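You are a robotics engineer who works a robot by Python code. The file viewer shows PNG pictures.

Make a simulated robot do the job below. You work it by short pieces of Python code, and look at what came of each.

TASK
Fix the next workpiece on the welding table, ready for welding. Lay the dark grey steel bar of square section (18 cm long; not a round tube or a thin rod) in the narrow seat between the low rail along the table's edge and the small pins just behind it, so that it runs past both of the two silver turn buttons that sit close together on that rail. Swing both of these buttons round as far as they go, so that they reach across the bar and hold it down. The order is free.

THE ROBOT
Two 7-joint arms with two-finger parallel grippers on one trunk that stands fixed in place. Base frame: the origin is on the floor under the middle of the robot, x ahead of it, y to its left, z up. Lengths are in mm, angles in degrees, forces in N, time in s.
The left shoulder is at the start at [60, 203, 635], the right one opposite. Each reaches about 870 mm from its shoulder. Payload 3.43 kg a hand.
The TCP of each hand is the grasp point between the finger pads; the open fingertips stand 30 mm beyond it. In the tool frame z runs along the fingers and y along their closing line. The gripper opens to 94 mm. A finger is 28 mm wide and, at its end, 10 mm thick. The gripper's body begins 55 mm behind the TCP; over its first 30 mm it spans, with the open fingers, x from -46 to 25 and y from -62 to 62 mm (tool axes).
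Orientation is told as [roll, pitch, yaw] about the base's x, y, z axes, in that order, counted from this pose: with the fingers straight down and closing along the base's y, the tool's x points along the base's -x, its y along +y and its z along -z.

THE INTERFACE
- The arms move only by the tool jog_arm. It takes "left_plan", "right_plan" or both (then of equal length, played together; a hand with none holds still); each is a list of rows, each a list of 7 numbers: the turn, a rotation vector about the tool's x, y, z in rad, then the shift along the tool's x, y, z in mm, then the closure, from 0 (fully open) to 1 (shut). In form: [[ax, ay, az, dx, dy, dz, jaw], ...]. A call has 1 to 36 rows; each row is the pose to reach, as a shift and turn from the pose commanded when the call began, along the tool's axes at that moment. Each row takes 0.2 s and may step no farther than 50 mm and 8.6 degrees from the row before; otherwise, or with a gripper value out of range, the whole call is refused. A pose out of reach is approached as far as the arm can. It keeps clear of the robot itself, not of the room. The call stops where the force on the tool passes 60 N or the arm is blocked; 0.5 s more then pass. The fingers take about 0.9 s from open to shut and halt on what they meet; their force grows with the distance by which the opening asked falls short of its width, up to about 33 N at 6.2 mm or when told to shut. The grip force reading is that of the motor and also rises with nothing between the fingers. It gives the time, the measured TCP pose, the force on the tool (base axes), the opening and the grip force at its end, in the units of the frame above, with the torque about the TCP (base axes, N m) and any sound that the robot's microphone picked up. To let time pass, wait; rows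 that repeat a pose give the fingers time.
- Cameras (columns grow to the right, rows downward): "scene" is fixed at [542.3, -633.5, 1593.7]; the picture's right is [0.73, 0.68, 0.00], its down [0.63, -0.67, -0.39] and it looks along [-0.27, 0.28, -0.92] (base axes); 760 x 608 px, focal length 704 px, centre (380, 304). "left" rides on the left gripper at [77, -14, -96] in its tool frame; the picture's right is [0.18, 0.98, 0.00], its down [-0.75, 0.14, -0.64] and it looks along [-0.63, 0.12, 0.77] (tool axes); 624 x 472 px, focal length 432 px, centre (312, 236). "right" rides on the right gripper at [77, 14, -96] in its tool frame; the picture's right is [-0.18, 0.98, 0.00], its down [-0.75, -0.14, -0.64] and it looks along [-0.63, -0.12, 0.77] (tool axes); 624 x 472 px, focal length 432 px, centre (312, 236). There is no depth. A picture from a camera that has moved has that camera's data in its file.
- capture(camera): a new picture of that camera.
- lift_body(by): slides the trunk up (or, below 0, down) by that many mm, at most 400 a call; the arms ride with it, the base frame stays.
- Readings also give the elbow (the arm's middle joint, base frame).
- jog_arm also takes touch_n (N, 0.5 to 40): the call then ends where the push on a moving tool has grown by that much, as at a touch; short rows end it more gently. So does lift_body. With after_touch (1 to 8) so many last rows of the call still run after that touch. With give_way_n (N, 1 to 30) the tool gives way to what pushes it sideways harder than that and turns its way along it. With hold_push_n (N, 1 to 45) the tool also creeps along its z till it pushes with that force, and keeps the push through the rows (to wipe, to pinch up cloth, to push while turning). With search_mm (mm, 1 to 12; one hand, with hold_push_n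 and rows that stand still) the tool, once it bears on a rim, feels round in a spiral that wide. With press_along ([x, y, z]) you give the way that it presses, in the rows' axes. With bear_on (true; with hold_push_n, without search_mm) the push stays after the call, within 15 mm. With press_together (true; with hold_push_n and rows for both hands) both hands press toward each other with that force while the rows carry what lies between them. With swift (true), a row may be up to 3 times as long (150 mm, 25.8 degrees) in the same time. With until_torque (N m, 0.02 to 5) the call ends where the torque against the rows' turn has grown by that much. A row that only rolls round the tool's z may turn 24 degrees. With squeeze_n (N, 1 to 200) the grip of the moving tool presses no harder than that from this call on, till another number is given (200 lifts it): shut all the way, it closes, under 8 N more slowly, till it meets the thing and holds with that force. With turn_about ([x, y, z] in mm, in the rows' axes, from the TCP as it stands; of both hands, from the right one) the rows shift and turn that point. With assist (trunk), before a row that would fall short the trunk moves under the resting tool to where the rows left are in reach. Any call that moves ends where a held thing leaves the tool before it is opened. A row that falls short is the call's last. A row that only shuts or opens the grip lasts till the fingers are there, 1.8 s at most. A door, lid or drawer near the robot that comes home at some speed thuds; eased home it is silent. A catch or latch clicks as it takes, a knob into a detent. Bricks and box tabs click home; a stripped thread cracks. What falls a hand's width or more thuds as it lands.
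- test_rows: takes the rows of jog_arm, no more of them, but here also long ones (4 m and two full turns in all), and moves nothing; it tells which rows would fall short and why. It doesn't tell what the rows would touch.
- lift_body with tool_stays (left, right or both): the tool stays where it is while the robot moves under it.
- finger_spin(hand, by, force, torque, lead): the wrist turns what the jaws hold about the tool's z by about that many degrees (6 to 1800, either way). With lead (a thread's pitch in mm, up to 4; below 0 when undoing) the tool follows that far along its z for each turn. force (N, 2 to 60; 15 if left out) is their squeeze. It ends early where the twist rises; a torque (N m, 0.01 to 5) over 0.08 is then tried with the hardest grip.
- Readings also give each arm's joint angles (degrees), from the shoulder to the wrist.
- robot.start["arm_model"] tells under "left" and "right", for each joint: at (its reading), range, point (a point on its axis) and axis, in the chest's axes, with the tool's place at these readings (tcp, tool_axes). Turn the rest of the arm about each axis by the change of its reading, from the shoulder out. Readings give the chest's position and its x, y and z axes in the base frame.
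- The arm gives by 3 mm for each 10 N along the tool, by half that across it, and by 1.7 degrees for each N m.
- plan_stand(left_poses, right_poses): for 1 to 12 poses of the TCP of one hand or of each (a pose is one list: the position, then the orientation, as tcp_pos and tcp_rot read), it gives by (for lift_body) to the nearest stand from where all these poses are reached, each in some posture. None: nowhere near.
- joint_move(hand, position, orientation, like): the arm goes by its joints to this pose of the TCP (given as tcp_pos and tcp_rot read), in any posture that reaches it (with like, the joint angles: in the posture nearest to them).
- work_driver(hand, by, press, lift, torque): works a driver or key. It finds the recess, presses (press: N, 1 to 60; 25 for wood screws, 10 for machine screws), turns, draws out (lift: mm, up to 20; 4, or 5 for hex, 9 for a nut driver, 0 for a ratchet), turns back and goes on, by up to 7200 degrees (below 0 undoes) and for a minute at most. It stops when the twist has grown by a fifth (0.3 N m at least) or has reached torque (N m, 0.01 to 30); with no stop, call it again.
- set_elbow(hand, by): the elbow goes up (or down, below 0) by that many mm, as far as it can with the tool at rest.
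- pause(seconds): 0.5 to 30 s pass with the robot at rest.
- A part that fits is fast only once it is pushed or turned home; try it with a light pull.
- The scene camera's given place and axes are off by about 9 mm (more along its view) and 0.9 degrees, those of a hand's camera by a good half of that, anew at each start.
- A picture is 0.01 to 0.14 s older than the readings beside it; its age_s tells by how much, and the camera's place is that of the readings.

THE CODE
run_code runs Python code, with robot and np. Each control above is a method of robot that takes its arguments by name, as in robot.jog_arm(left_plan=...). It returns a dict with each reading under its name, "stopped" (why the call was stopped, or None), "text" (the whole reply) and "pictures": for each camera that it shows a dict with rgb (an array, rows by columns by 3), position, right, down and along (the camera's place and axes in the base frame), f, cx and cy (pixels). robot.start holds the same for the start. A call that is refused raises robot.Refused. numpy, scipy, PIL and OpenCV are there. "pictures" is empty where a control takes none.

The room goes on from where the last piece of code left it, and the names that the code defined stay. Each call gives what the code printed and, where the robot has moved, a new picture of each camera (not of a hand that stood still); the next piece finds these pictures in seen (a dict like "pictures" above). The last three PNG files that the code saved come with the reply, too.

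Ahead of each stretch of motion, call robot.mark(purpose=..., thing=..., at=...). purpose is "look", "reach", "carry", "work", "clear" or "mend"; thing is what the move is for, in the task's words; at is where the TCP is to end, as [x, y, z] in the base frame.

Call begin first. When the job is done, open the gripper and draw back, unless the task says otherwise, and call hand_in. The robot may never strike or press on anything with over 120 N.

Request:
begin()

```text
The code runs in /workdir/runs/start0.
time_s: 0.0
left_tcp_pos: [311.1, -32.5, 928.3]
left_tcp_rot: [-0.1, 0.0, 0.1]
left_contact_force: [0.6, 0.4, -0.9]
left_wrist_torque: [0.01, 0.01, -0.02]
left_grip_width: 93.9
left_gripper_force: 0.1
left_joint angles: [-65.1, 20.8, -11.8, 61.4, -8.3, 114.2, 51.1]
left_elbow: [135.8, 175.4, 970.9]
right_tcp_pos: [287.8, -348.4, 910.3]
right_tcp_rot: [0.1, 0.1, 0.0]
right_contact_force: [-1.2, 0.3, -0.6]
right_wrist_torque: [0.0, -0.04, 0.0]
right_grip_width: 94.1
right_gripper_force: 0.0
right_joint angles: [21.0, -15.4, 18.6, 80.6, -16.4, 112.1, -9.4]
right_elbow: [9.4, -292.9, 965.9]
trunk travel left (down, up): [-190.0, 60.0]
chest position: [3.0, -2.5, 634.0]
chest axes: [[1.0, 0.0002, -0.0012], [-0.0002, 1.0, 0.001], [0.0012, -0.001, 1.0]]
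at 0 s; pictures: scene, right, left
```

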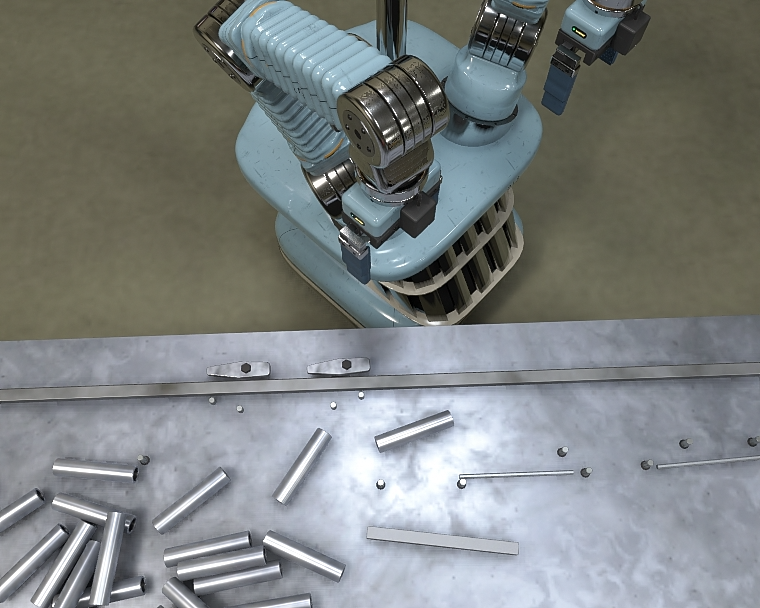

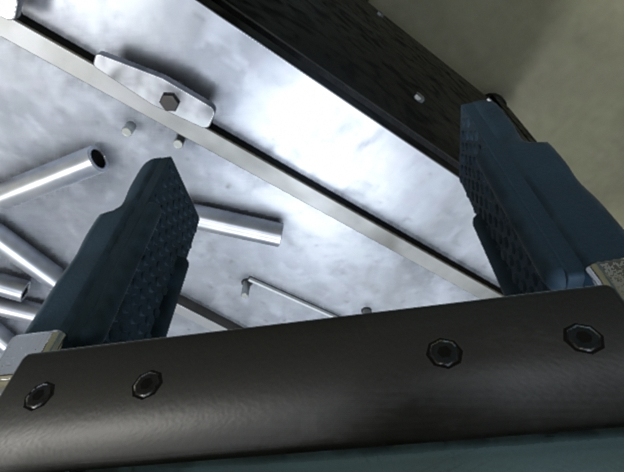

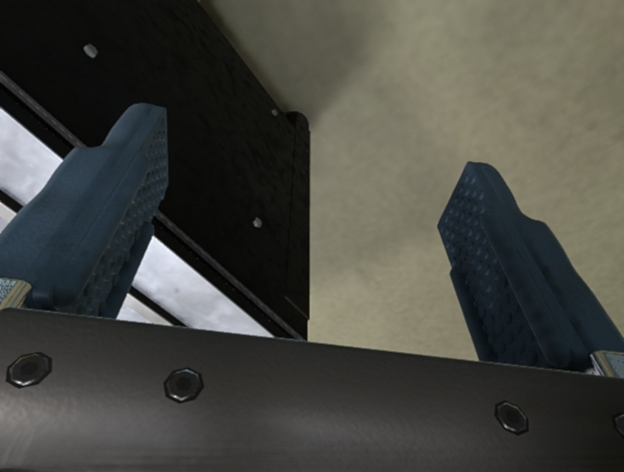

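```python
import numpy as np, cv2
from PIL import Image
S=robot.start
for k,v in S.items():
    if k not in('pictures','text'): print(k,v)
for c,p in S['pictures'].items():
    print(c,{k:v for k,v in p.items() if k!='rgb'})
def crop(p,box,s,name):
    im=Image.fromarray(p['rgb']).crop(box)
    im=im.resize((im.width*s,im.height*s),Image.BICUBIC); im.save(name)
crop(S['pictures']['scene'],(180,330,420,450),5,'a.png')
crop(S['pictures']['scene'],(340,480,560,590),5,'b.png')
crop(S['pictures']['right'],(0,0,312,236),4,'c.png')
```

```text
stopped None
time_s 0.0
left_tcp_pos [311.1, -32.5, 928.3]
left_tcp_rot [-0.1, 0.0, 0.1]
left_contact_force [0.6, 0.4, -0.9]
left_wrist_torque [0.01, 0.01, -0.02]
left_grip_width 93.9
left_gripper_force 0.1
left_joint angles [-65.1, 20.8, -11.8, 61.4, -8.3, 114.2, 51.1]
left_elbow [135.8, 175.4, 970.9]
right_tcp_pos [287.8, -348.4, 910.3]
right_tcp_rot [0.1, 0.1, 0.0]
right_contact_force [-1.2, 0.3, -0.6]
right_wrist_torque [0.0, -0.04, 0.0]
right_grip_width 94.1
right_gripper_force 0.0
right_joint angles [21.0, -15.4, 18.6, 80.6, -16.4, 112.1, -9.4]
right_elbow [9.4, -292.9, 965.9]
trunk travel left (down, up) [-190.0, 60.0]
chest position [3.0, -2.5, 634.0]
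chest axes [[1.0, 0.0002, -0.0012], [-0.0002, 1.0, 0.001], [0.0012, -0.001, 1.0]]
arm_model {'left': {'at': [-65.13, 20.82, -11.77, 61.4, -8.35, 114.2, 51.14], 'range': [[-129.0, 129.0], [-84.0, 118.0], [-147.0, 147.0], [2.0, 147.0], [-164.0, 164.0], [-115.0, 115.0], [-172.0, 172.0]], 'point': [[59.4, 147.8, -151.1], [59.2, 203.4, 0.9], [74.5, 205.3, 102.7], [131.0, 179.9, 337.7], [183.7, 122.8, 412.4], [306.8, -30.1, 501.1], [306.9, -30.2, 431.1]], 'axis': [[-0.0011, 0.3438, 0.939], [0.9074, 0.3949, -0.1435], [-0.1483, -0.0185, -0.9888], [0.8082, 0.5739, -0.132], [-0.5714, 0.7099, -0.4117], [0.7789, 0.6271, 0.0003], [-0.0015, 0.0013, 1.0]], 'slides': [False, False, False, False, False, False, False], 'tcp': [307.1, -30.4, 296.1], 'tool_axes': [[-1.0, 0.0004, -0.0015], [0.0004, 1.0, -0.0013], [0.0015, -0.0013, -1.0]]}, 'right': {'at': [20.99, -15.4, 18.59, 80.58, -16.4, 112.13, -9.42], 'range': [[-129.0, 129.0], [-84.0, 118.0], [-147.0, 147.0], [2.0, 147.0], [-164.0, 164.0], [-115.0, 115.0], [-172.0, 172.0]], 'point': [[59.4, -146.8, -150.8], [59.2, -202.2, 1.3], [33.6, -226.9, 97.9], [9.1, -288.8, 331.6], [86.9, -312.2, 402.4], [283.7, -344.9, 483.8], [283.7, -344.9, 413.8]], 'axis': [[0.0011, 0.342, -0.9397], [0.3578, 0.8774, 0.3197], [-0.2491, -0.2403, 0.9382], [0.0523, 0.964, 0.2608], [0.9133, -0.1518, 0.378], [0.1642, 0.9864, -0.0006], [0.0012, -0.0008, -1.0]], 'slides': [False, False, False, False, False, False, False], 'tcp': [283.9, -345.0, 278.8], 'tool_axes': [[-1.0, 0.0004, -0.0012], [0.0004, 1.0, -0.0008], [0.0012, -0.0008, -1.0]]}}
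scene {'position': array([ 542.3, -633.5, 1593.7]), 'right': array([0.7295, 0.684 , 0.    ]), 'down': array([ 0.6306, -0.6725, -0.3875]), 'along': array([-0.265 ,  0.2826, -0.9219]), 'f': 703.9, 'cx': 380.0, 'cy': 304.0, 'age_s': 0.061}
right {'position': array([ 211.8, -334. , 1007.6]), 'right': array([1.845e-01, 9.829e-01, 8.000e-04]), 'down': array([ 0.7545, -0.1422,  0.6408]), 'along': array([ 0.6298, -0.1177, -0.7678]), 'f': 431.8, 'cx': 312.0, 'cy': 236.0, 'age_s': 0.017}
left {'position': array([ 234.1,  -49. , 1025.1]), 'right': array([-0.1846,  0.9828, -0.001 ]), 'down': array([0.7533, 0.1421, 0.6421]), 'along': array([ 0.6313,  0.1178, -0.7666]), 'f': 431.8, 'cx': 312.0, 'cy': 236.0, 'age_s': 0.036}
at 0 s; pictures: a.png, b.png, c.png
```

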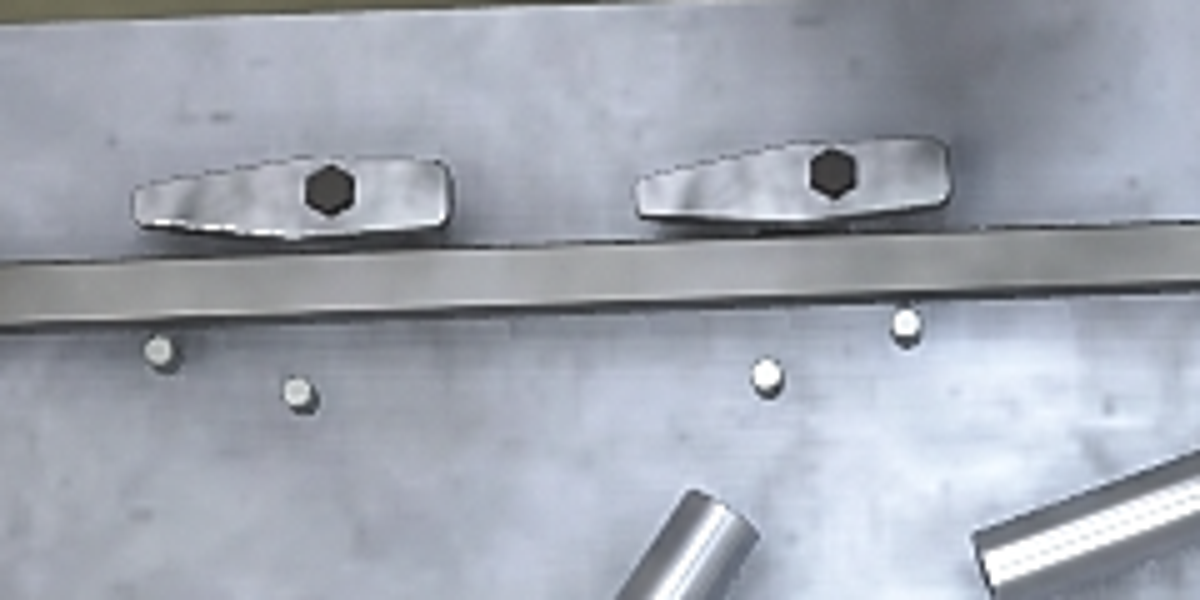

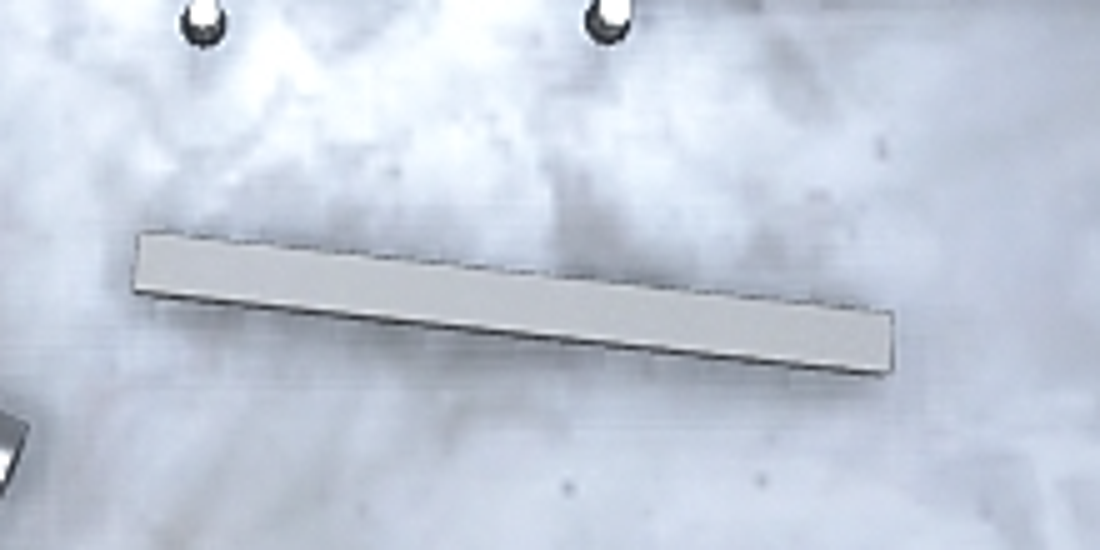

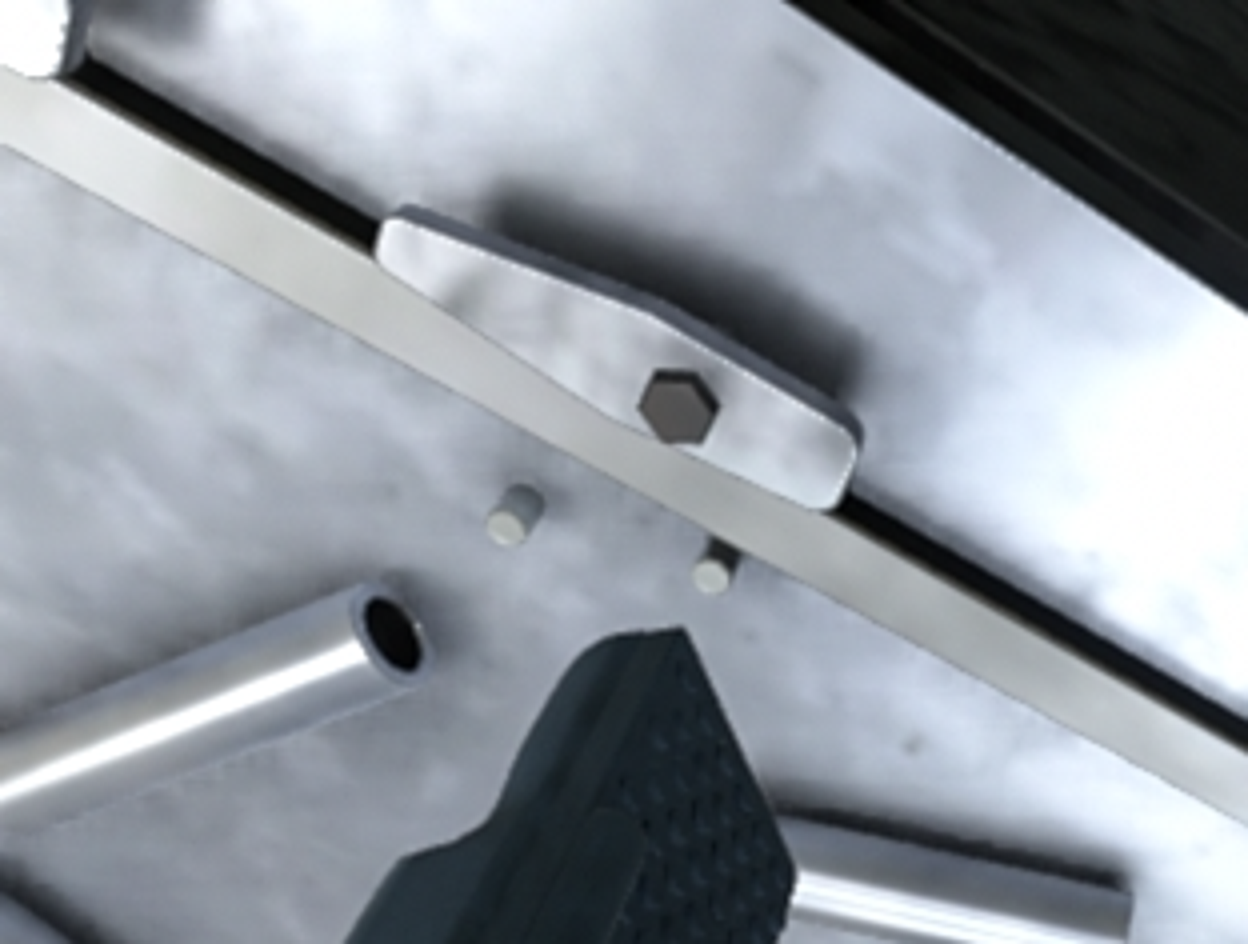

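```python
def ray(p,uv):
    d=np.array(p['along'])+np.array(p['right'])*(uv[0]-p['cx'])/p['f']+np.array(p['down'])*(uv[1]-p['cy'])/p['f']
    return np.array(p['position'],float),d/np.linalg.norm(d)
def tri(obs):
    A=np.zeros((3,3));b=np.zeros(3);R=[]
    for p,uv in obs:
        o,d=ray(p,uv);M=np.eye(3)-np.outer(d,d);A+=M;b+=M@o;R.append((o,M))
    x=np.linalg.solve(A,b)
    return x,[round(float(np.linalg.norm(M@(x-o))),1) for o,M in R]
def onz(p,uv,z):
    o,d=ray(p,uv);return o+d*(z-o[2])/d[2]
def proj(p,X):
    v=np.array(X,float)-p['position'];a=v@p['along']
    return np.array([p['cx']+p['f']*(v@p['right'])/a,p['cy']+p['f']*(v@p['down'])/a])
np.set_printoptions(precision=1,suppress=True)
sc=S['pictures']['scene'];r0=S['pictures']['right'];l0=S['pictures']['left']
A=lambda u,v:(180+u/5,330+v/5)
C=lambda u,v:(u/4,v/4)
B=lambda u,v:(340+u/5,480+v/5)
for n,a,c in [('hex2',A(832,173),C(677,410)),('pin3',A(767,374),C(508,526)),('pin4',A(906,323),C(711,576)),('tip2',A(636,198),C(380,240)),('tail2',A(948,170),C(848,478)),('stud',(462,480),(245,289)),('tubeend',(449,417),(281,233))]:
    print(n,*tri([(sc,a),(r0,c)]))
for z in (740,750,760,770,780,790):
    a=onz(sc,B(137,261),z);b=onz(sc,B(891,342),z);print(z,a,b,np.linalg.norm(a-b),np.linalg.norm(onz(sc,B(892,312),z)-onz(sc,B(889,372),z)))
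crop(r0,(150,180,400,350),4,'c.png')
crop(sc,(0,300,760,608),2,'a.png')
```

```text
hex2 [ 315.1 -456.2  710.8] [0.3, 0.3]
pin3 [ 336.8 -504.3  695.2] [0.6, 0.6]
pin4 [ 354.1 -469.4  695.4] [0.3, 0.3]
tip2 [ 280.1 -495.8  705.3] [1.2, 1.2]
tail2 [ 335.5 -433.   704.1] [0.0, 0.0]
stud [ 522.7 -462.9  698.7] [0.0, 0.0]
tubeend [ 458.7 -411.2  694.4] [1.6, 1.6]
740 [ 482.3 -590.8  740. ] [ 620.8 -485.3  740. ] 174.15436373603507 13.148398668865298
750 [ 483.  -591.3  750. ] [ 619.9 -487.   750. ] 172.1143688463076 12.994382050980024
760 [ 483.7 -591.8  760. ] [ 619.  -488.8  760. ] 170.07437395658016 12.840365433094684
770 [ 484.4 -592.3  770. ] [ 618.1 -490.5  770. ] 168.03437906685267 12.686348815209477
780 [ 485.1 -592.8  780. ] [ 617.1 -492.2  780. ] 165.99438417712526 12.532332197324157
790 [ 485.8 -593.3  790. ] [ 616.2 -494.   790. ] 163.9543892873977 12.378315579438931
at 0 s; pictures: c.png, a.png
```

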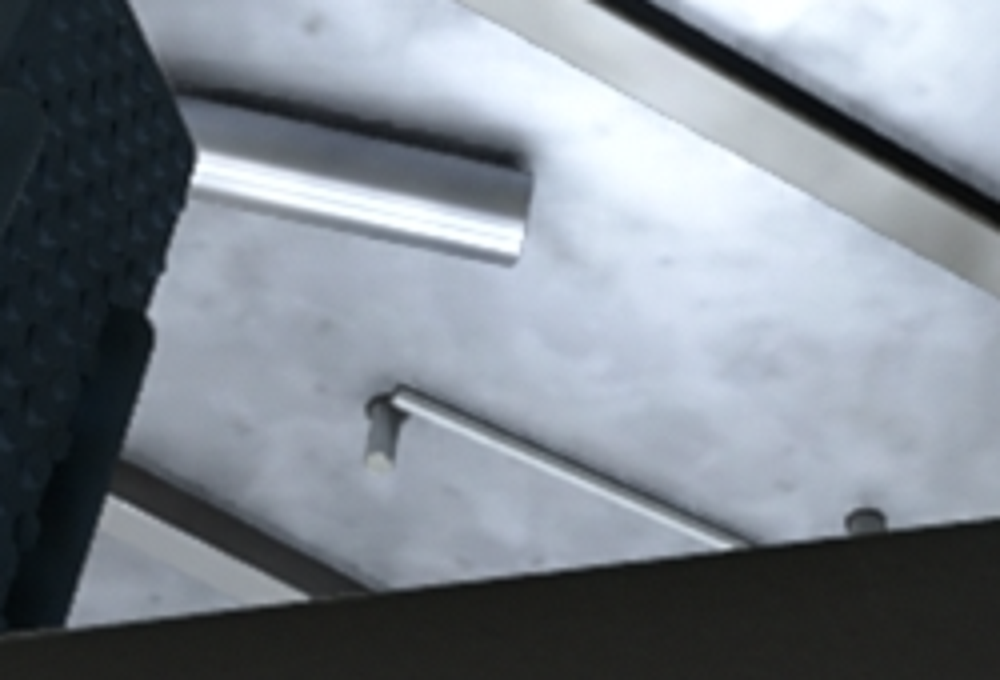

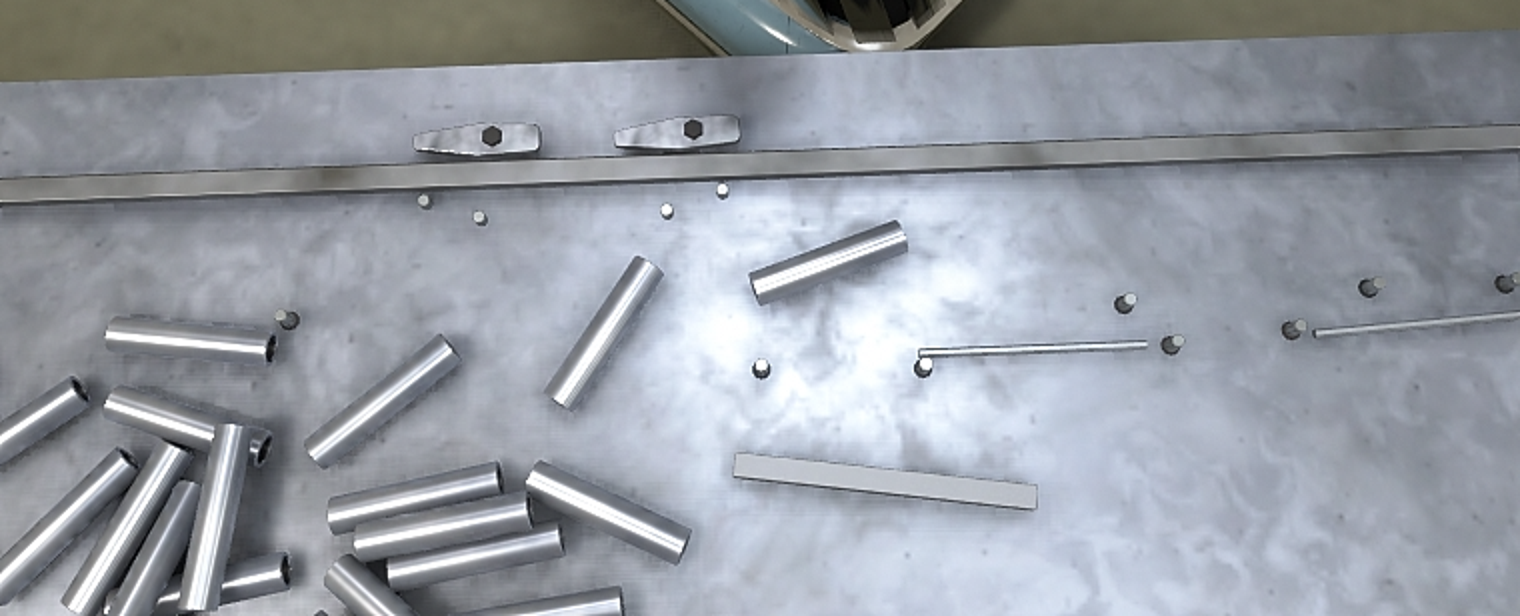

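```python
zt=696
P={}
for n,uv,z in [('hex1',A(329,190),711),('hex2',A(832,173),711),('pin1',A(158,350),zt),('pin2',A(296,391),zt),('pin3',A(767,374),zt),('pin4',A(906,323),zt),
 ('tip1',A(134,207),705),('tail1',A(450,193),705),('tip2',A(636,198),705),('tail2',A(948,170),705),
 ('railA_out',A(0,263),zt),('railA_in',A(0,326),zt),('railB_out',A(1200,223),zt),('railB_in',A(1200,285),zt),
 ('barA',B(137,261),698),('barB',B(891,342),698),('edgeA',(0,341),684),('edgeB',(760,315),684),('tubeL',(324,431),700),('tubeR1',(378,443),700),('tubeR2',(450,417),700),('stud1',(381,483),700),('stud2',(463,482),700),('tubeM',(342,572),700)]:
    P[n]=onz(sc,uv,z)
U=P['railB_in']-P['railA_in'];U/=np.linalg.norm(U);V=np.array([U[1],-U[0],0])
print(U*1000,np.degrees(np.arctan2(U[1],U[0])))
O=(P['hex1']+P['hex2'])/2
for n,x in P.items(): print(n,x,round((x-O)@U,1),round((x-O)@V,1))
d=P['barB']-P['barA'];print(np.degrees(np.arctan2(d[1],d[0])),np.linalg.norm(d),(P['barA']+P['barB'])/2)
print('right cam')
for n,uv,z in [('hex2',C(677,410),711),('pin3',C(508,526),695),('pin4',C(711,576),695),('pin3base',C(524,503),685),('rail_in1',C(0,146),695),('rail_in2',C(1248,822),695),('rail_out1',C(80,86),695),('rail_out2',C(1248,738),695),('rail_outb1',C(100,62),685),('rail_outb2',C(1248,712),685),('edge1',C(785,0),684),('edge2',C(1248,315),684),
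  ('b1',C(400,217),705),('b2',C(650,313),705),('b3',C(852,437),705),('b4',C(822,510),705),('b5',C(610,418),705),('b6',C(382,266),705),
  ('bar_top_near',(150+110/4,180+495/4),698),('bar_top_near2',(150+305/4,180+598/4),698),('bar_bot_near',(150+122/4,180+459/4),684),('bar_bot_near2',(150+380/4,180+590/4),684),('bar_top_far',(150+100/4,180+535/4),698)]:
    x=onz(r0,uv,z);print(n,x,round((x-O)@U,1),round((x-O)@V,1))
```

```text
[704.9 709.3   0. ] 45.17710418618676
hex1 [ 222.5 -549.5  711. ] -65.9 0.0
hex2 [ 315.4 -456.   711. ] 65.9 -0.0
pin1 [ 216.7 -608.4  696. ] -111.7 37.4
pin2 [ 251.2 -591.1  696. ] -75.2 49.7
pin3 [ 337.5 -504.   696. ] 47.5 49.4
pin4 [ 354.5 -469.3  696. ] 84.0 37.0
tip1 [ 186.3 -587.3  705. ] -118.2 0.9
tail1 [ 244.2 -527.7  705. ] -35.1 0.0
tip2 [ 281.  -495.1  705. ] 13.9 3.1
tail2 [ 335.7 -433.3  705. ] 96.3 -1.7
railA_out [ 168.5 -621.3  696. ] -154.8 12.3
railA_in [ 181.6 -632.5  696. ] -153.6 29.5
railB_out [ 392.5 -396.2  696. ] 162.7 12.5
railB_in [ 403.9 -408.8  696. ] 161.8 29.5
barA [ 479.3 -588.7  698. ] 87.3 209.8
barB [ 624.7 -478.   698. ] 268.3 234.8
edgeA [ -61.7 -751.3  684. ] -409.4 -59.4
edgeB [678.2  -4.8 684. ] 641.7 -60.8
tubeL [ 353.7 -537.2  700. ] 35.3 84.4
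tubeR1 [ 414.7 -501.2  700. ] 103.9 102.2
tubeR2 [ 459.5 -413.1  700. ] 197.9 71.9
stud1 [ 451.6 -534.9  700. ] 105.9 152.2
stud2 [ 525.2 -464.2  700. ] 208.0 154.5
tubeM [ 488.6 -642.2  700. ] 55.9 254.0
37.304981290652925 182.72234227289056 [ 552.  -533.4  698. ]
right cam
hex2 [ 314.8 -456.4  711. ] 65.2 -0.2
pin3 [ 336.5 -504.8  695. ] 46.2 49.3
pin4 [ 354.1 -469.8  695. ] 83.4 37.1
pin3base [ 336.4 -504.8  685. ] 46.1 49.3
rail_in1 [ 255.2 -557.8  695. ] -48.7 29.1
rail_in2 [ 433.5 -375.4  695. ] 206.3 26.9
rail_out1 [ 249.3 -538.7  695. ] -39.4 11.4
rail_out2 [ 411.7 -371.3  695. ] 193.9 8.5
rail_outb1 [ 247.7 -539.6  685. ] -41.1 10.9
rail_outb2 [ 411.5 -371.3  685. ] 193.7 8.3
edge1 [ 260.4 -421.8  684. ] 51.4 -63.1
edge2 [ 326.6 -355.3  684. ] 145.2 -63.1
b1 [ 276.4 -491.6  705. ] 13.2 -2.6
b2 [ 299.4 -456.6  705. ] 54.2 -10.9
b3 [ 327.6 -429.4  705. ] 93.4 -10.1
b4 [ 340.4 -439.7  705. ] 95.1 6.1
b5 [ 316.1 -471.4  705. ] 55.4 11.3
b6 [ 283.4 -498.6  705. ] 13.1 7.3
bar_top_near [ 532.2 -540.9  698. ] 158.5 213.6
bar_top_near2 [ 584.1 -503.1  698. ] 221.9 223.7
bar_bot_near [ 533.2 -541.4  684. ] 158.9 214.7
bar_bot_near2 [ 601.4 -487.8  684. ] 245.0 225.2
bar_top_far [ 547.2 -549.9  698. ] 162.7 230.6
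at 0 s; pictures: none, as the robot has not moved
```

```python
from scipy.spatial.transform import Rotation as Rot, Slerp
R0=np.diag([-1.,1,-1])
def Rof(rpy): return Rot.from_euler('xyz',rpy,degrees=True).as_matrix()@R0
def rows_from(p0,Rm,poses):
    out=[]
    for p,R,j in poses:
        out.append([*map(float,Rot.from_matrix(Rm.T@R).as_rotvec()),*map(float,Rm.T@(np.array(p)-p0)),float(j)])
    return out
for y in (0,-180):
    poses=[[552,-533,800,0,0,37.3+y],[552,-533,722,0,0,37.3+y],[286,-539,760,0,0,45+y],[286,-539,722,0,0,45+y],[222,-549,727,0,0,45+y],[222,-549,727,0,0,135+y],[315,-456,727,0,0,45+y],[315,-456,727,0,0,135+y]]
    print(y,robot.plan_stand(right_poses=poses))
    p0=np.array(S['right_tcp_pos']);Rm=Rof(S['right_tcp_rot'])
    try:
        print(robot.test_rows(right_plan=rows_from(p0,Rm,[(q[:3],Rof(q[3:]),0) for q in poses]))['text'])
    except Exception as e: print(e)
```

```text
0 {'stopped': None, 'text': 'by: None', 'by': None, 'pictures': {}}
right hand would fall short: row 1, 2 (row 1: joint 6 at its end (1 is at the shoulder); short by 59.0 mm and 6.0 degrees; another posture of the arm reaches the last pose; with assist the robot looks for a place from which the rows are in reach)
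-180 {'stopped': None, 'text': 'by: None', 'by': None, 'pictures': {}}
right hand would fall short: row 1, 2 (row 1: joint 6 at its end (1 is at the shoulder); short by 55.0 mm and 23.0 degrees; another posture of the arm reaches the last pose; with assist the robot looks for a place from which the rows are in reach)
at 0 s; pictures: scene
```

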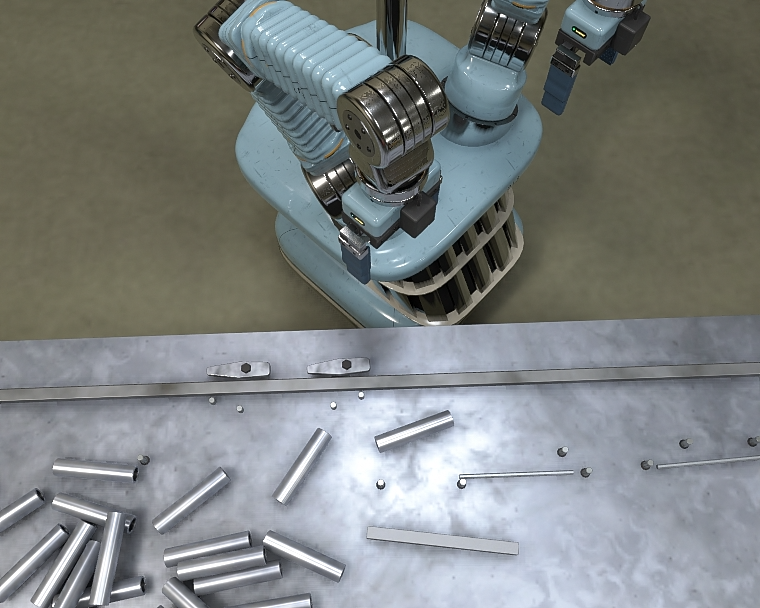

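```python
for z in (715,725,740,755,770,785):
    print(z,robot.plan_stand(right_poses=[[552,-533,z,0,0,-142.7]])['text'],robot.plan_stand(right_poses=[[552,-533,z,0,0,37.3]])['text'])
M=S['arm_model']['right']
def fk(q,chest=np.array(S['chest position']),CA=np.array(S['chest axes']).T):
    R=np.eye(3);t=np.zeros(3);pts=[]
    for i in range(7):
        a=np.array(M['axis'][i]);a=a/np.linalg.norm(a);p=np.array(M['point'][i])
        pts.append(chest+CA@(R@p+t))
        Ri=Rot.from_rotvec(a*np.radians(q[i]-M['at'][i])).as_matrix()
        t=t+R@(p-Ri@p);R=R@Ri
    return chest+CA@(R@np.array(M['tcp'])+t),CA@R@np.array(M['tool_axes']).T,pts
from scipy.optimize import least_squares
rg=np.array(M['range'])
def ik(p,R,q0,dz=0):
    ch=np.array(S['chest position'])+[0,0,dz]
    def f(q):
        x,Rq,_=fk(q,ch)
        return np.r_[x-p,300*Rot.from_matrix(Rq@R.T).as_rotvec(),0.01*(q-q0)]
    s=least_squares(f,np.clip(q0,rg[:,0]+.01,rg[:,1]-.01),bounds=(rg[:,0],rg[:,1]))
    return s.x,np.linalg.norm(s.fun[:3]),np.degrees(np.linalg.norm(s.fun[3:6])/300)
q=np.array(M['at'])
for dz in (0,30,60):
  print('dz',dz);q=np.array(M['at'])
  for ps in [[400,-430,830,0,0,-70],[480,-485,800,0,0,-110],[552,-533,780,0,0,-142.7],[552,-533,760,0,0,-142.7],[552,-533,740,0,0,-142.7],[552,-533,722,0,0,-142.7],[286,-539,760,0,0,-135],[286,-539,722,0,0,-135],[222,-549,727,0,0,-135],[222,-549,727,0,0,-45]]:
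    q,e,a=ik(np.array(ps[:3]),Rof(ps[3:]),q,dz);print(ps,q,round(e,1),round(a,1))
```

```text
715 by: None by: None
725 by: None by: None
740 by: None by: None
755 by: None by: None
770 by: None by: None
785 by: None by: None
dz 0
[400, -430, 830, 0, 0, -70] [ 24.8   1.8  12.9  74.4 -20.3  98.9  54. ] 0.0 0.0
[480, -485, 800, 0, 0, -110] [ 21.9  19.7   6.3  52.4 -21.8 101.4  88.3] 0.0 0.0
[552, -533, 780, 0, 0, -142.7] [ 20.   43.6  -6.8  12.7 -14.9 112.8 110.8] 16.0 1.8
[552, -533, 760, 0, 0, -142.7] [ 20.7  45.1  -7.5  12.7 -13.8 112.  110.7] 8.6 1.0
[552, -533, 740, 0, 0, -142.7] [ 21.4  46.6  -7.7  12.7 -13.3 111.2 110.6] 1.6 0.2
[552, -533, 722, 0, 0, -142.7] [ 20.9  40.6  -7.6  28.1 -13.3 102.2 112.6] 0.0 0.0
[286, -539, 760, 0, 0, -135] [ 25.3  -7.7 -14.1  89.5 -17.3  85.   95.1] 0.0 0.0
[286, -539, 722, 0, 0, -135] [ 26.1  -7.4 -15.3  95.8 -17.2  78.2  95.1] 0.0 0.0
[222, -549, 727, 0, 0, -135] [ 28.3 -14.  -19.7  99.7 -18.3  78.7  88.2] 0.0 0.0
[222, -549, 727, 0, 0, -45] [ 10.9 -16.2 -31.9  99.7 -23.4  80.6   3.4] 0.0 0.0
dz 30
[400, -430, 830, 0, 0, -70] [ 26.5   0.6  12.5  81.1 -19.6  93.1  54.1] 0.0 0.0
[480, -485, 800, 0, 0, -110] [ 23.5  17.9   6.2  60.4 -21.1  95.   89.2] 0.0 0.0
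[552, -533, 780, 0, 0, -142.7] [ 22.2  45.8   1.   12.7 -21.  111.9 111.5] 5.0 0.6
[552, -533, 760, 0, 0, -142.7] [ 23.1  42.6   1.4  22.4 -20.3 106.1 113.4] 0.0 0.0
[552, -533, 740, 0, 0, -142.7] [ 24.   38.7   1.6  33.8 -19.7  98.9 115.3] 0.0 0.0
[552, -533, 722, 0, 0, -142.7] [ 24.7  37.    1.7  40.  -19.4  94.4 116.3] 0.0 0.0
[286, -539, 760, 0, 0, -135] [ 31.8  -7.4 -10.   94.5 -16.4  79.4  94.3] 0.0 0.0
[286, -539, 722, 0, 0, -135] [ 32.6  -6.5 -11.2 100.1 -16.3  72.7  94.2] 0.0 0.0
[222, -549, 727, 0, 0, -135] [ 35.  -12.7 -16.2 104.1 -16.7  72.8  86.5] 0.0 0.0
[222, -549, 727, 0, 0, -45] [ 20.1 -14.1 -27.5 104.1 -20.6  74.1   0.4] 0.0 0.0
dz 60
[400, -430, 830, 0, 0, -70] [ 27.7  -0.   11.9  86.9 -19.3  87.6  54.2] 0.0 0.0
[480, -485, 800, 0, 0, -110] [ 24.6  17.    5.7  67.  -20.6  89.2  89.8] 0.0 0.0
[552, -533, 780, 0, 0, -142.7] [ 23.4  40.1   1.   29.2 -19.5 101.9 114.5] 0.0 0.0
[552, -533, 760, 0, 0, -142.7] [ 24.2  37.6   1.1  37.5 -19.1  96.3 115.8] 0.0 0.0
[552, -533, 740, 0, 0, -142.7] [ 24.9  36.4   1.1  43.3 -18.9  91.8 116.6] 0.0 0.0
[552, -533, 722, 0, 0, -142.7] [ 25.5  35.8   1.1  47.5 -18.8  88.2 117.2] 0.0 0.0
[286, -539, 760, 0, 0, -135] [ 32.9  -6.7 -10.5  99.  -16.3  74.1  94.2] 0.0 0.0
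[286, -539, 722, 0, 0, -135] [ 33.7  -5.3 -11.6 104.  -16.3  67.4  94.1] 0.0 0.0
[222, -549, 727, 0, 0, -135] [ 36.4 -11.4 -16.7 108.  -16.4  67.4  86.1] 0.0 0.0
[222, -549, 727, 0, 0, -45] [ 22.8 -12.6 -27.5 108.  -19.8  68.4  -0.6] 0.0 0.0
at 0 s; pictures: scene
```

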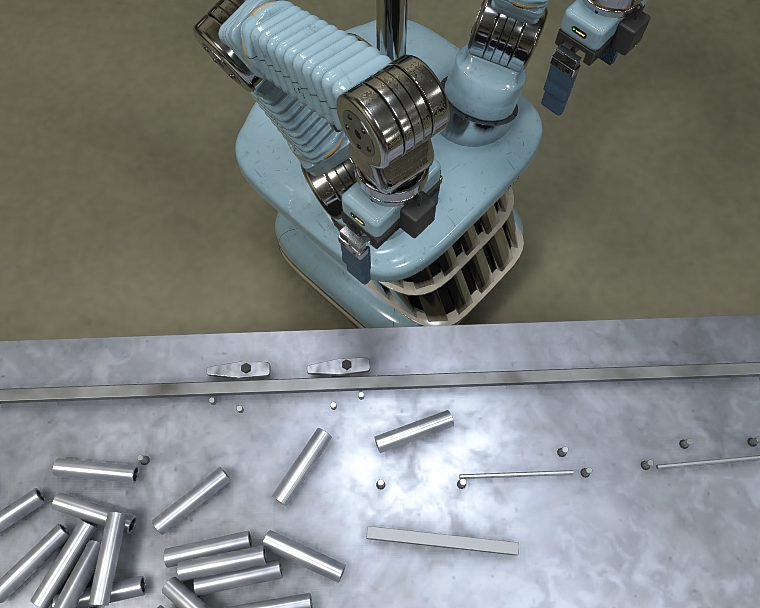

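```python
LOG=[dict(name='start',pic=r0,scene=sc,pos=np.array(S['right_tcp_pos']),rot=S['right_tcp_rot'],w=S['right_grip_width'])]
def show(r):
    print({k:r[k] for k in r if k.startswith('right') or k in('stopped','time_s','chest position') or 'sound' in k})
robot.mark(purpose='reach',thing='dark grey steel bar',at=[552,-533,722])
r=robot.lift_body(by=58);print(r['text'])
c=robot.capture(camera='right');print(c.keys())
LOG.append(dict(name='lift',pic=c['pictures']['right'],pos=np.array(r['right_tcp_pos']),rot=r['right_tcp_rot'],w=r['right_grip_width']))
p0=np.array(r['right_tcp_pos']);Rm=Rof(r['right_tcp_rot'])
poses=[[400,-430,870,0,0,-70],[480,-485,815,0,0,-110],[552,-533,770,0,0,-142.7],[552,-533,722,0,0,-142.7],[552,-533,760,0,0,-142.7],[286,-539,760,0,0,-135],[286,-539,722,0,0,-135],[222,-549,727,0,0,-135],[222,-549,727,0,0,-45],[315,-456,727,0,0,-135],[315,-456,727,0,0,-45]]
print(robot.test_rows(right_plan=rows_from(p0,Rm,[(q[:3],Rof(q[3:]),0) for q in poses]))['text'])
```

```text
time_s: 1.3
left_tcp_pos: [310.8, -34.2, 985.6]
left_tcp_rot: [0.0, 0.0, 0.1]
left_contact_force: [1.5, -0.3, -0.6]
left_wrist_torque: [0.01, 0.0, 0.02]
left_grip_width: 93.9
left_gripper_force: 0.1
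left_joint angles: [-64.8, 21.2, -11.6, 61.1, -8.4, 114.2, 51.0]
left_elbow: [134.7, 178.2, 1028.2]
right_tcp_pos: [287.5, -348.4, 968.1]
right_tcp_rot: [0.1, 0.2, 0.0]
right_contact_force: [0.9, -0.2, -0.2]
right_wrist_torque: [-0.01, 0.02, 0.03]
right_grip_width: 94.1
right_gripper_force: 0.1
right_joint angles: [20.9, -15.1, 18.4, 80.5, -16.5, 112.1, -9.5]
right_elbow: [13.3, -288.5, 1024.0]
trunk travel left (down, up): [-248.0, 2.0]
chest position: [1.0, 0.2, 692.1]
chest axes: [[1.0, 0.0, -0.0012], [0.0, 1.0, 0.001], [0.0012, -0.001, 1.0]]
dict_keys(['stopped', 'text', 'taken', 'pictures'])
every row is in reach
at 1 s; pictures: scene, right, left
```

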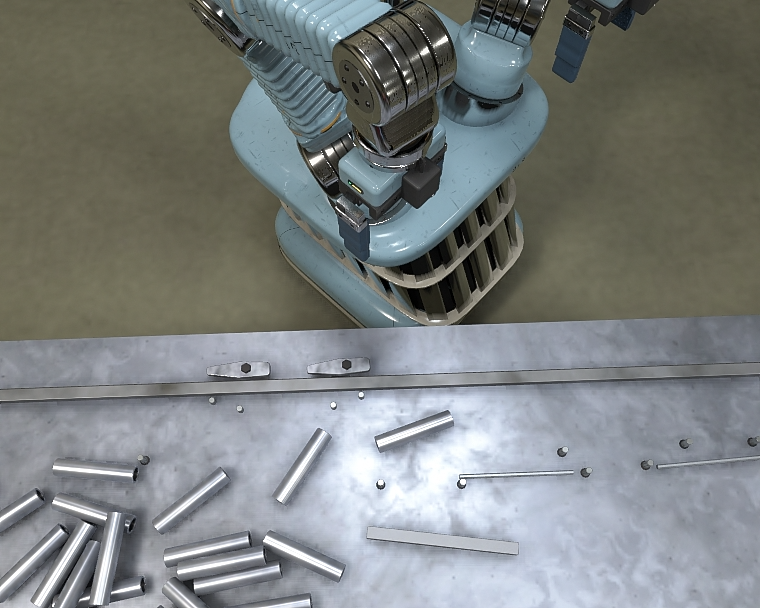

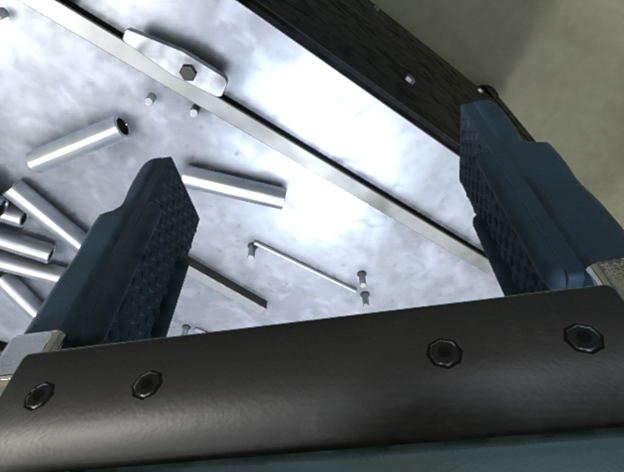

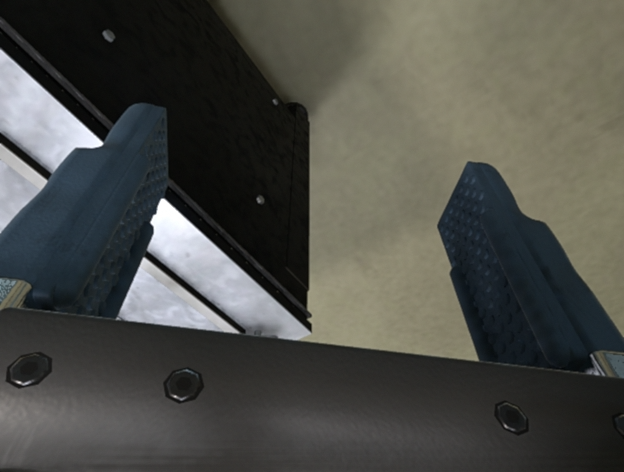

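```python
Rs=Rof(S['right_tcp_rot'])
camT=Rs.T@(r0['position']-np.array(S['right_tcp_pos']));camR=Rs.T@np.c_[r0['right'],r0['down'],r0['along']]
print(camT,camR*1000)
def campose(p,R):
    Cc=R@camR
    return dict(position=np.array(p)+R@camT,right=Cc[:,0],down=Cc[:,1],along=Cc[:,2],f=431.8,cx=312,cy=236)
for ps in [[380,-415,870,0,0,-70],[400,-430,850,0,0,-90],[420,-445,835,0,0,-105],[450,-465,815,0,0,-120],[480,-485,800,0,0,-130],[552,-533,770,0,0,-142.7]]:
    cp=campose(ps[:3],Rof(ps[3:]));print(ps,{n:tuple(proj(cp,P[n]).astype(int).tolist()) for n in('hex1','hex2','pin1','pin2','pin3','pin4','stud1','stud2','barA','barB')})
```

```text
[ 76.2  14.6 -97.1] [[-184.5 -753.4 -631.1]
 [ 982.9 -141.1 -119. ]
 [   0.6 -642.4  766.5]]
[380, -415, 870, 0, 0, -70] {'hex1': (68, 204), 'hex2': (197, 102), 'pin1': (82, 249), 'pin2': (122, 238), 'pin3': (233, 162), 'pin4': (261, 121), 'stud1': (377, 220), 'stud2': (505, 154), 'barA': (391, 270), 'barB': (622, 188)}
[400, -430, 850, 0, 0, -90] {'hex1': (110, 266), 'hex2': (180, 134), 'pin1': (143, 302), 'pin2': (172, 284), 'pin3': (242, 181), 'pin4': (252, 131), 'stud1': (412, 196), 'stud2': (538, 75), 'barA': (451, 246), 'barB': (717, 66)}
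[420, -445, 835, 0, 0, -105] {'hex1': (140, 307), 'hex2': (160, 167), 'pin1': (184, 335), 'pin2': (205, 313), 'pin3': (238, 199), 'pin4': (232, 147), 'stud1': (419, 175), 'stud2': (524, 6), 'barA': (480, 219), 'barB': (760, -70)}
[450, -465, 815, 0, 0, -120] {'hex1': (162, 353), 'hex2': (129, 222), 'pin1': (217, 371), 'pin2': (229, 347), 'pin3': (219, 235), 'pin4': (194, 186), 'stud1': (393, 171), 'stud2': (446, -38), 'barA': (481, 201), 'barB': (725, -226)}
[480, -485, 800, 0, 0, -130] {'hex1': (170, 390), 'hex2': (103, 274), 'pin1': (231, 399), 'pin2': (236, 376), 'pin3': (196, 272), 'pin4': (159, 230), 'stud1': (349, 188), 'stud2': (343, -28), 'barA': (452, 204), 'barB': (603, -296)}
[552, -533, 770, 0, 0, -142.7] {'hex1': (153, 462), 'hex2': (44, 380), 'pin1': (221, 460), 'pin2': (214, 440), 'pin3': (133, 362), 'pin4': (83, 334), 'stud1': (232, 275), 'stud2': (128, 103), 'barA': (343, 271), 'barB': (252, -181)}
at 1 s; pictures: none, as the robot has not moved
```

```python
cur=dict(p=np.array(r['right_tcp_pos']),R=Rof(r['right_tcp_rot']),j=0.0)
def sync(r):
    cur['p']=np.array(r['right_tcp_pos']);cur['R']=Rof(r['right_tcp_rot'])
def seg(p0,Ra,j0,p1,Rb,j1,step=35,astep=8.0,n=None,ease=False):
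    p0=np.array(p0,float);p1=np.array(p1,float)
    rv=Rot.from_matrix(Rb@Ra.T).as_rotvec()
    k=1.5 if ease else 1
    if n is None: n=int(max(1,np.ceil(k*np.linalg.norm(p1-p0)/step),np.ceil(k*np.degrees(np.linalg.norm(rv))/astep)))
    out=[]
    for i in range(1,n+1):
        s=i/n
        if ease: s=s*s*(3-2*s)
        out.append((p0+(p1-p0)*s,Rot.from_rotvec(rv*s).as_matrix()@Ra,j0+(j1-j0)*s))
    return out
def play(poses,name=None,**kw):
    global last
    r=robot.jog_arm(right_plan=rows_from(cur['p'],cur['R'],poses),**kw)
    cur['p'],cur['R'],cur['j']=np.array(poses[-1][0],float),poses[-1][1],poses[-1][2]
    if r['stopped']: sync(r)
    last=r;show(r)
    if name:
        pic=robot.capture(camera='right')['pictures']['right'];s2=robot.capture(camera='scene')['pictures']['scene']
        LOG.append(dict(name=name,pic=pic,scene=s2,pos=np.array(r['right_tcp_pos']),rot=r['right_tcp_rot'],w=r['right_grip_width']))
    return r
def go(p,rpy,j=None,name=None,step=35,astep=8.0,n=None,ease=False,**kw):
    j=cur['j'] if j is None else j
    return play(seg(cur['p'],cur['R'],cur['j'],p,Rof(rpy),j,step,astep,n,ease),name,**kw)
ps=[395,-432,855,0,0,-112]
cp=campose(ps[:3],Rof(ps[3:]));print({n:tuple(proj(cp,P[n]).astype(int).tolist()) for n in('hex1','hex2','pin1','pin2','pin3','pin4','stud1','stud2','barA','barB')})
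r=go(ps[:3],ps[3:],0,name='way1')
print(r['text'])
crop(LOG[-1]['pic'],(0,0,624,350),2,'a.png')
```

```text
{'hex1': (213, 298), 'hex2': (226, 162), 'pin1': (252, 324), 'pin2': (271, 300), 'pin3': (298, 186), 'pin4': (290, 136), 'stud1': (471, 144), 'stud2': (566, -35), 'barA': (535, 182), 'barB': (808, -148)}
{'stopped': None, 'time_s': 5.1, 'right_tcp_pos': [394.7, -429.7, 857.1], 'right_tcp_rot': [0.1, 0.1, -111.8], 'right_contact_force': [0.5, 0.3, -0.7], 'right_wrist_torque': [0.0, -0.02, -0.02], 'right_grip_width': 94.1, 'right_gripper_force': 0.0, 'right_joint angles': [34.4, -0.2, 20.0, 81.6, -19.4, 93.0, 95.4], 'right_elbow': [94.2, -328.6, 1012.4], "right joints allow a turn about the tool's z of": [70.0, -260.0], 'chest position': [1.1, 0.1, 692.0]}
time_s: 5.1
left_tcp_pos: [310.4, -34.3, 986.1]
left_tcp_rot: [0.0, 0.0, 0.1]
left_contact_force: [0.0, -0.7, -0.5]
left_wrist_torque: [0.0, 0.02, 0.0]
left_grip_width: 93.9
left_gripper_force: 0.0
left_joint angles: [-64.9, 21.1, -11.6, 61.0, -8.4, 114.3, 51.1]
left_elbow: [131.0, 177.5, 1032.2]
right_tcp_pos: [394.7, -429.7, 857.1]
right_tcp_rot: [0.1, 0.1, -111.8]
right_contact_force: [0.5, 0.3, -0.7]
right_wrist_torque: [0.0, -0.02, -0.02]
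right_grip_width: 94.1
right_gripper_force: 0.0
right_joint angles: [34.4, -0.2, 20.0, 81.6, -19.4, 93.0, 95.4]
right_elbow: [94.2, -328.6, 1012.4]
right joints allow a turn about the tool's z of: [70.0, -260.0]
trunk travel left (down, up): [-248.0, 2.0]
chest position: [1.1, 0.1, 692.0]
chest axes: [[1.0, 0.0, -0.0015], [0.0, 1.0, 0.0012], [0.0015, -0.0012, 1.0]]
at 5 s; pictures: scene, right, a.png
```

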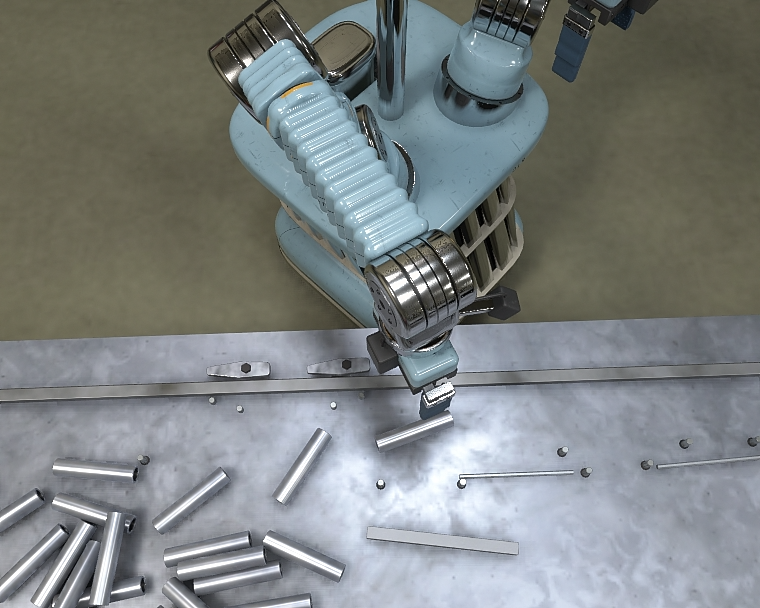

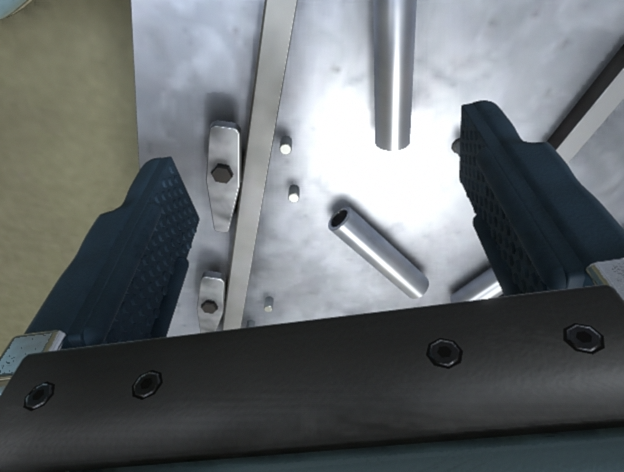

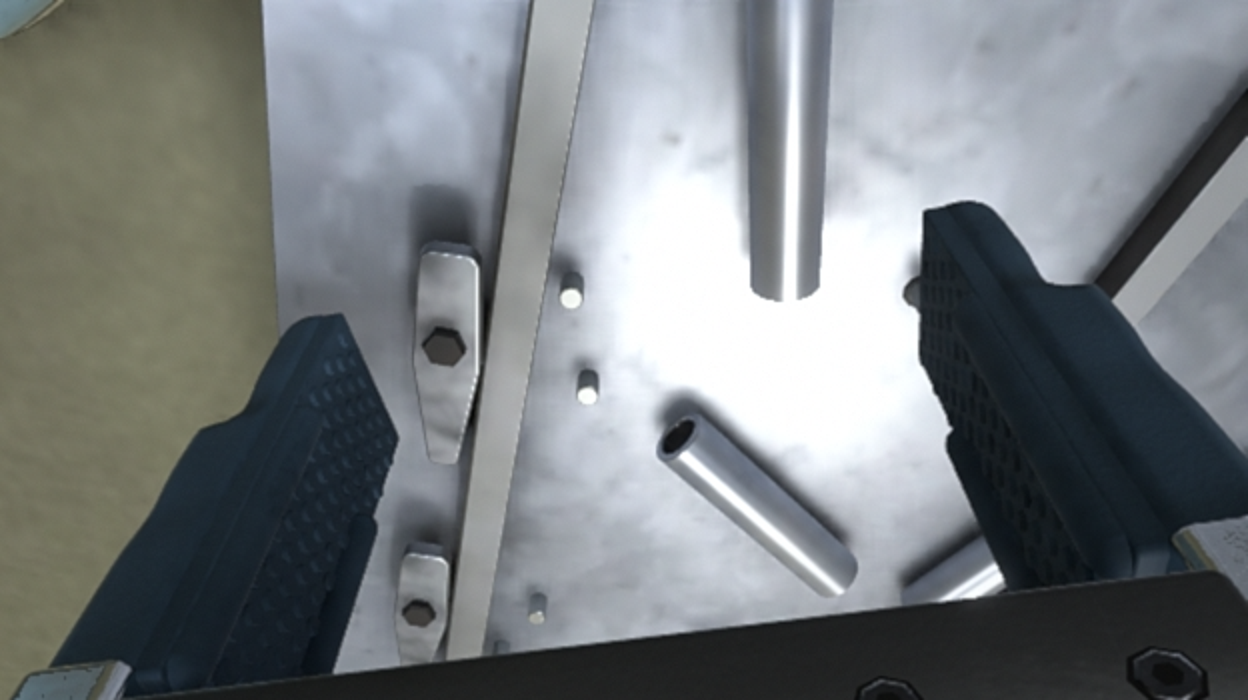

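```python
w1=LOG[-1]['pic'];lf=LOG[1]['pic']
crop(w1,(190,105,330,245),8,'a.png')
crop(w1,(180,250,300,345),8,'b.png')
crop(lf,(100,10,260,130),8,'c.png')
for L in LOG:
    R=Rof(L['rot']);print(R.T@(L['pic']['position']-L['pos']),(R.T@L['pic']['along'])*1000)
```

```text
[ 76.2  14.6 -97.1] [-631.1 -119.   766.5]
[ 75.6  14.6 -96.7] [-632.2 -118.2  765.7]
[ 75.7  14.3 -98.3] [-632.3 -117.   765.8]
at 5 s; pictures: a.png, b.png, c.png
```

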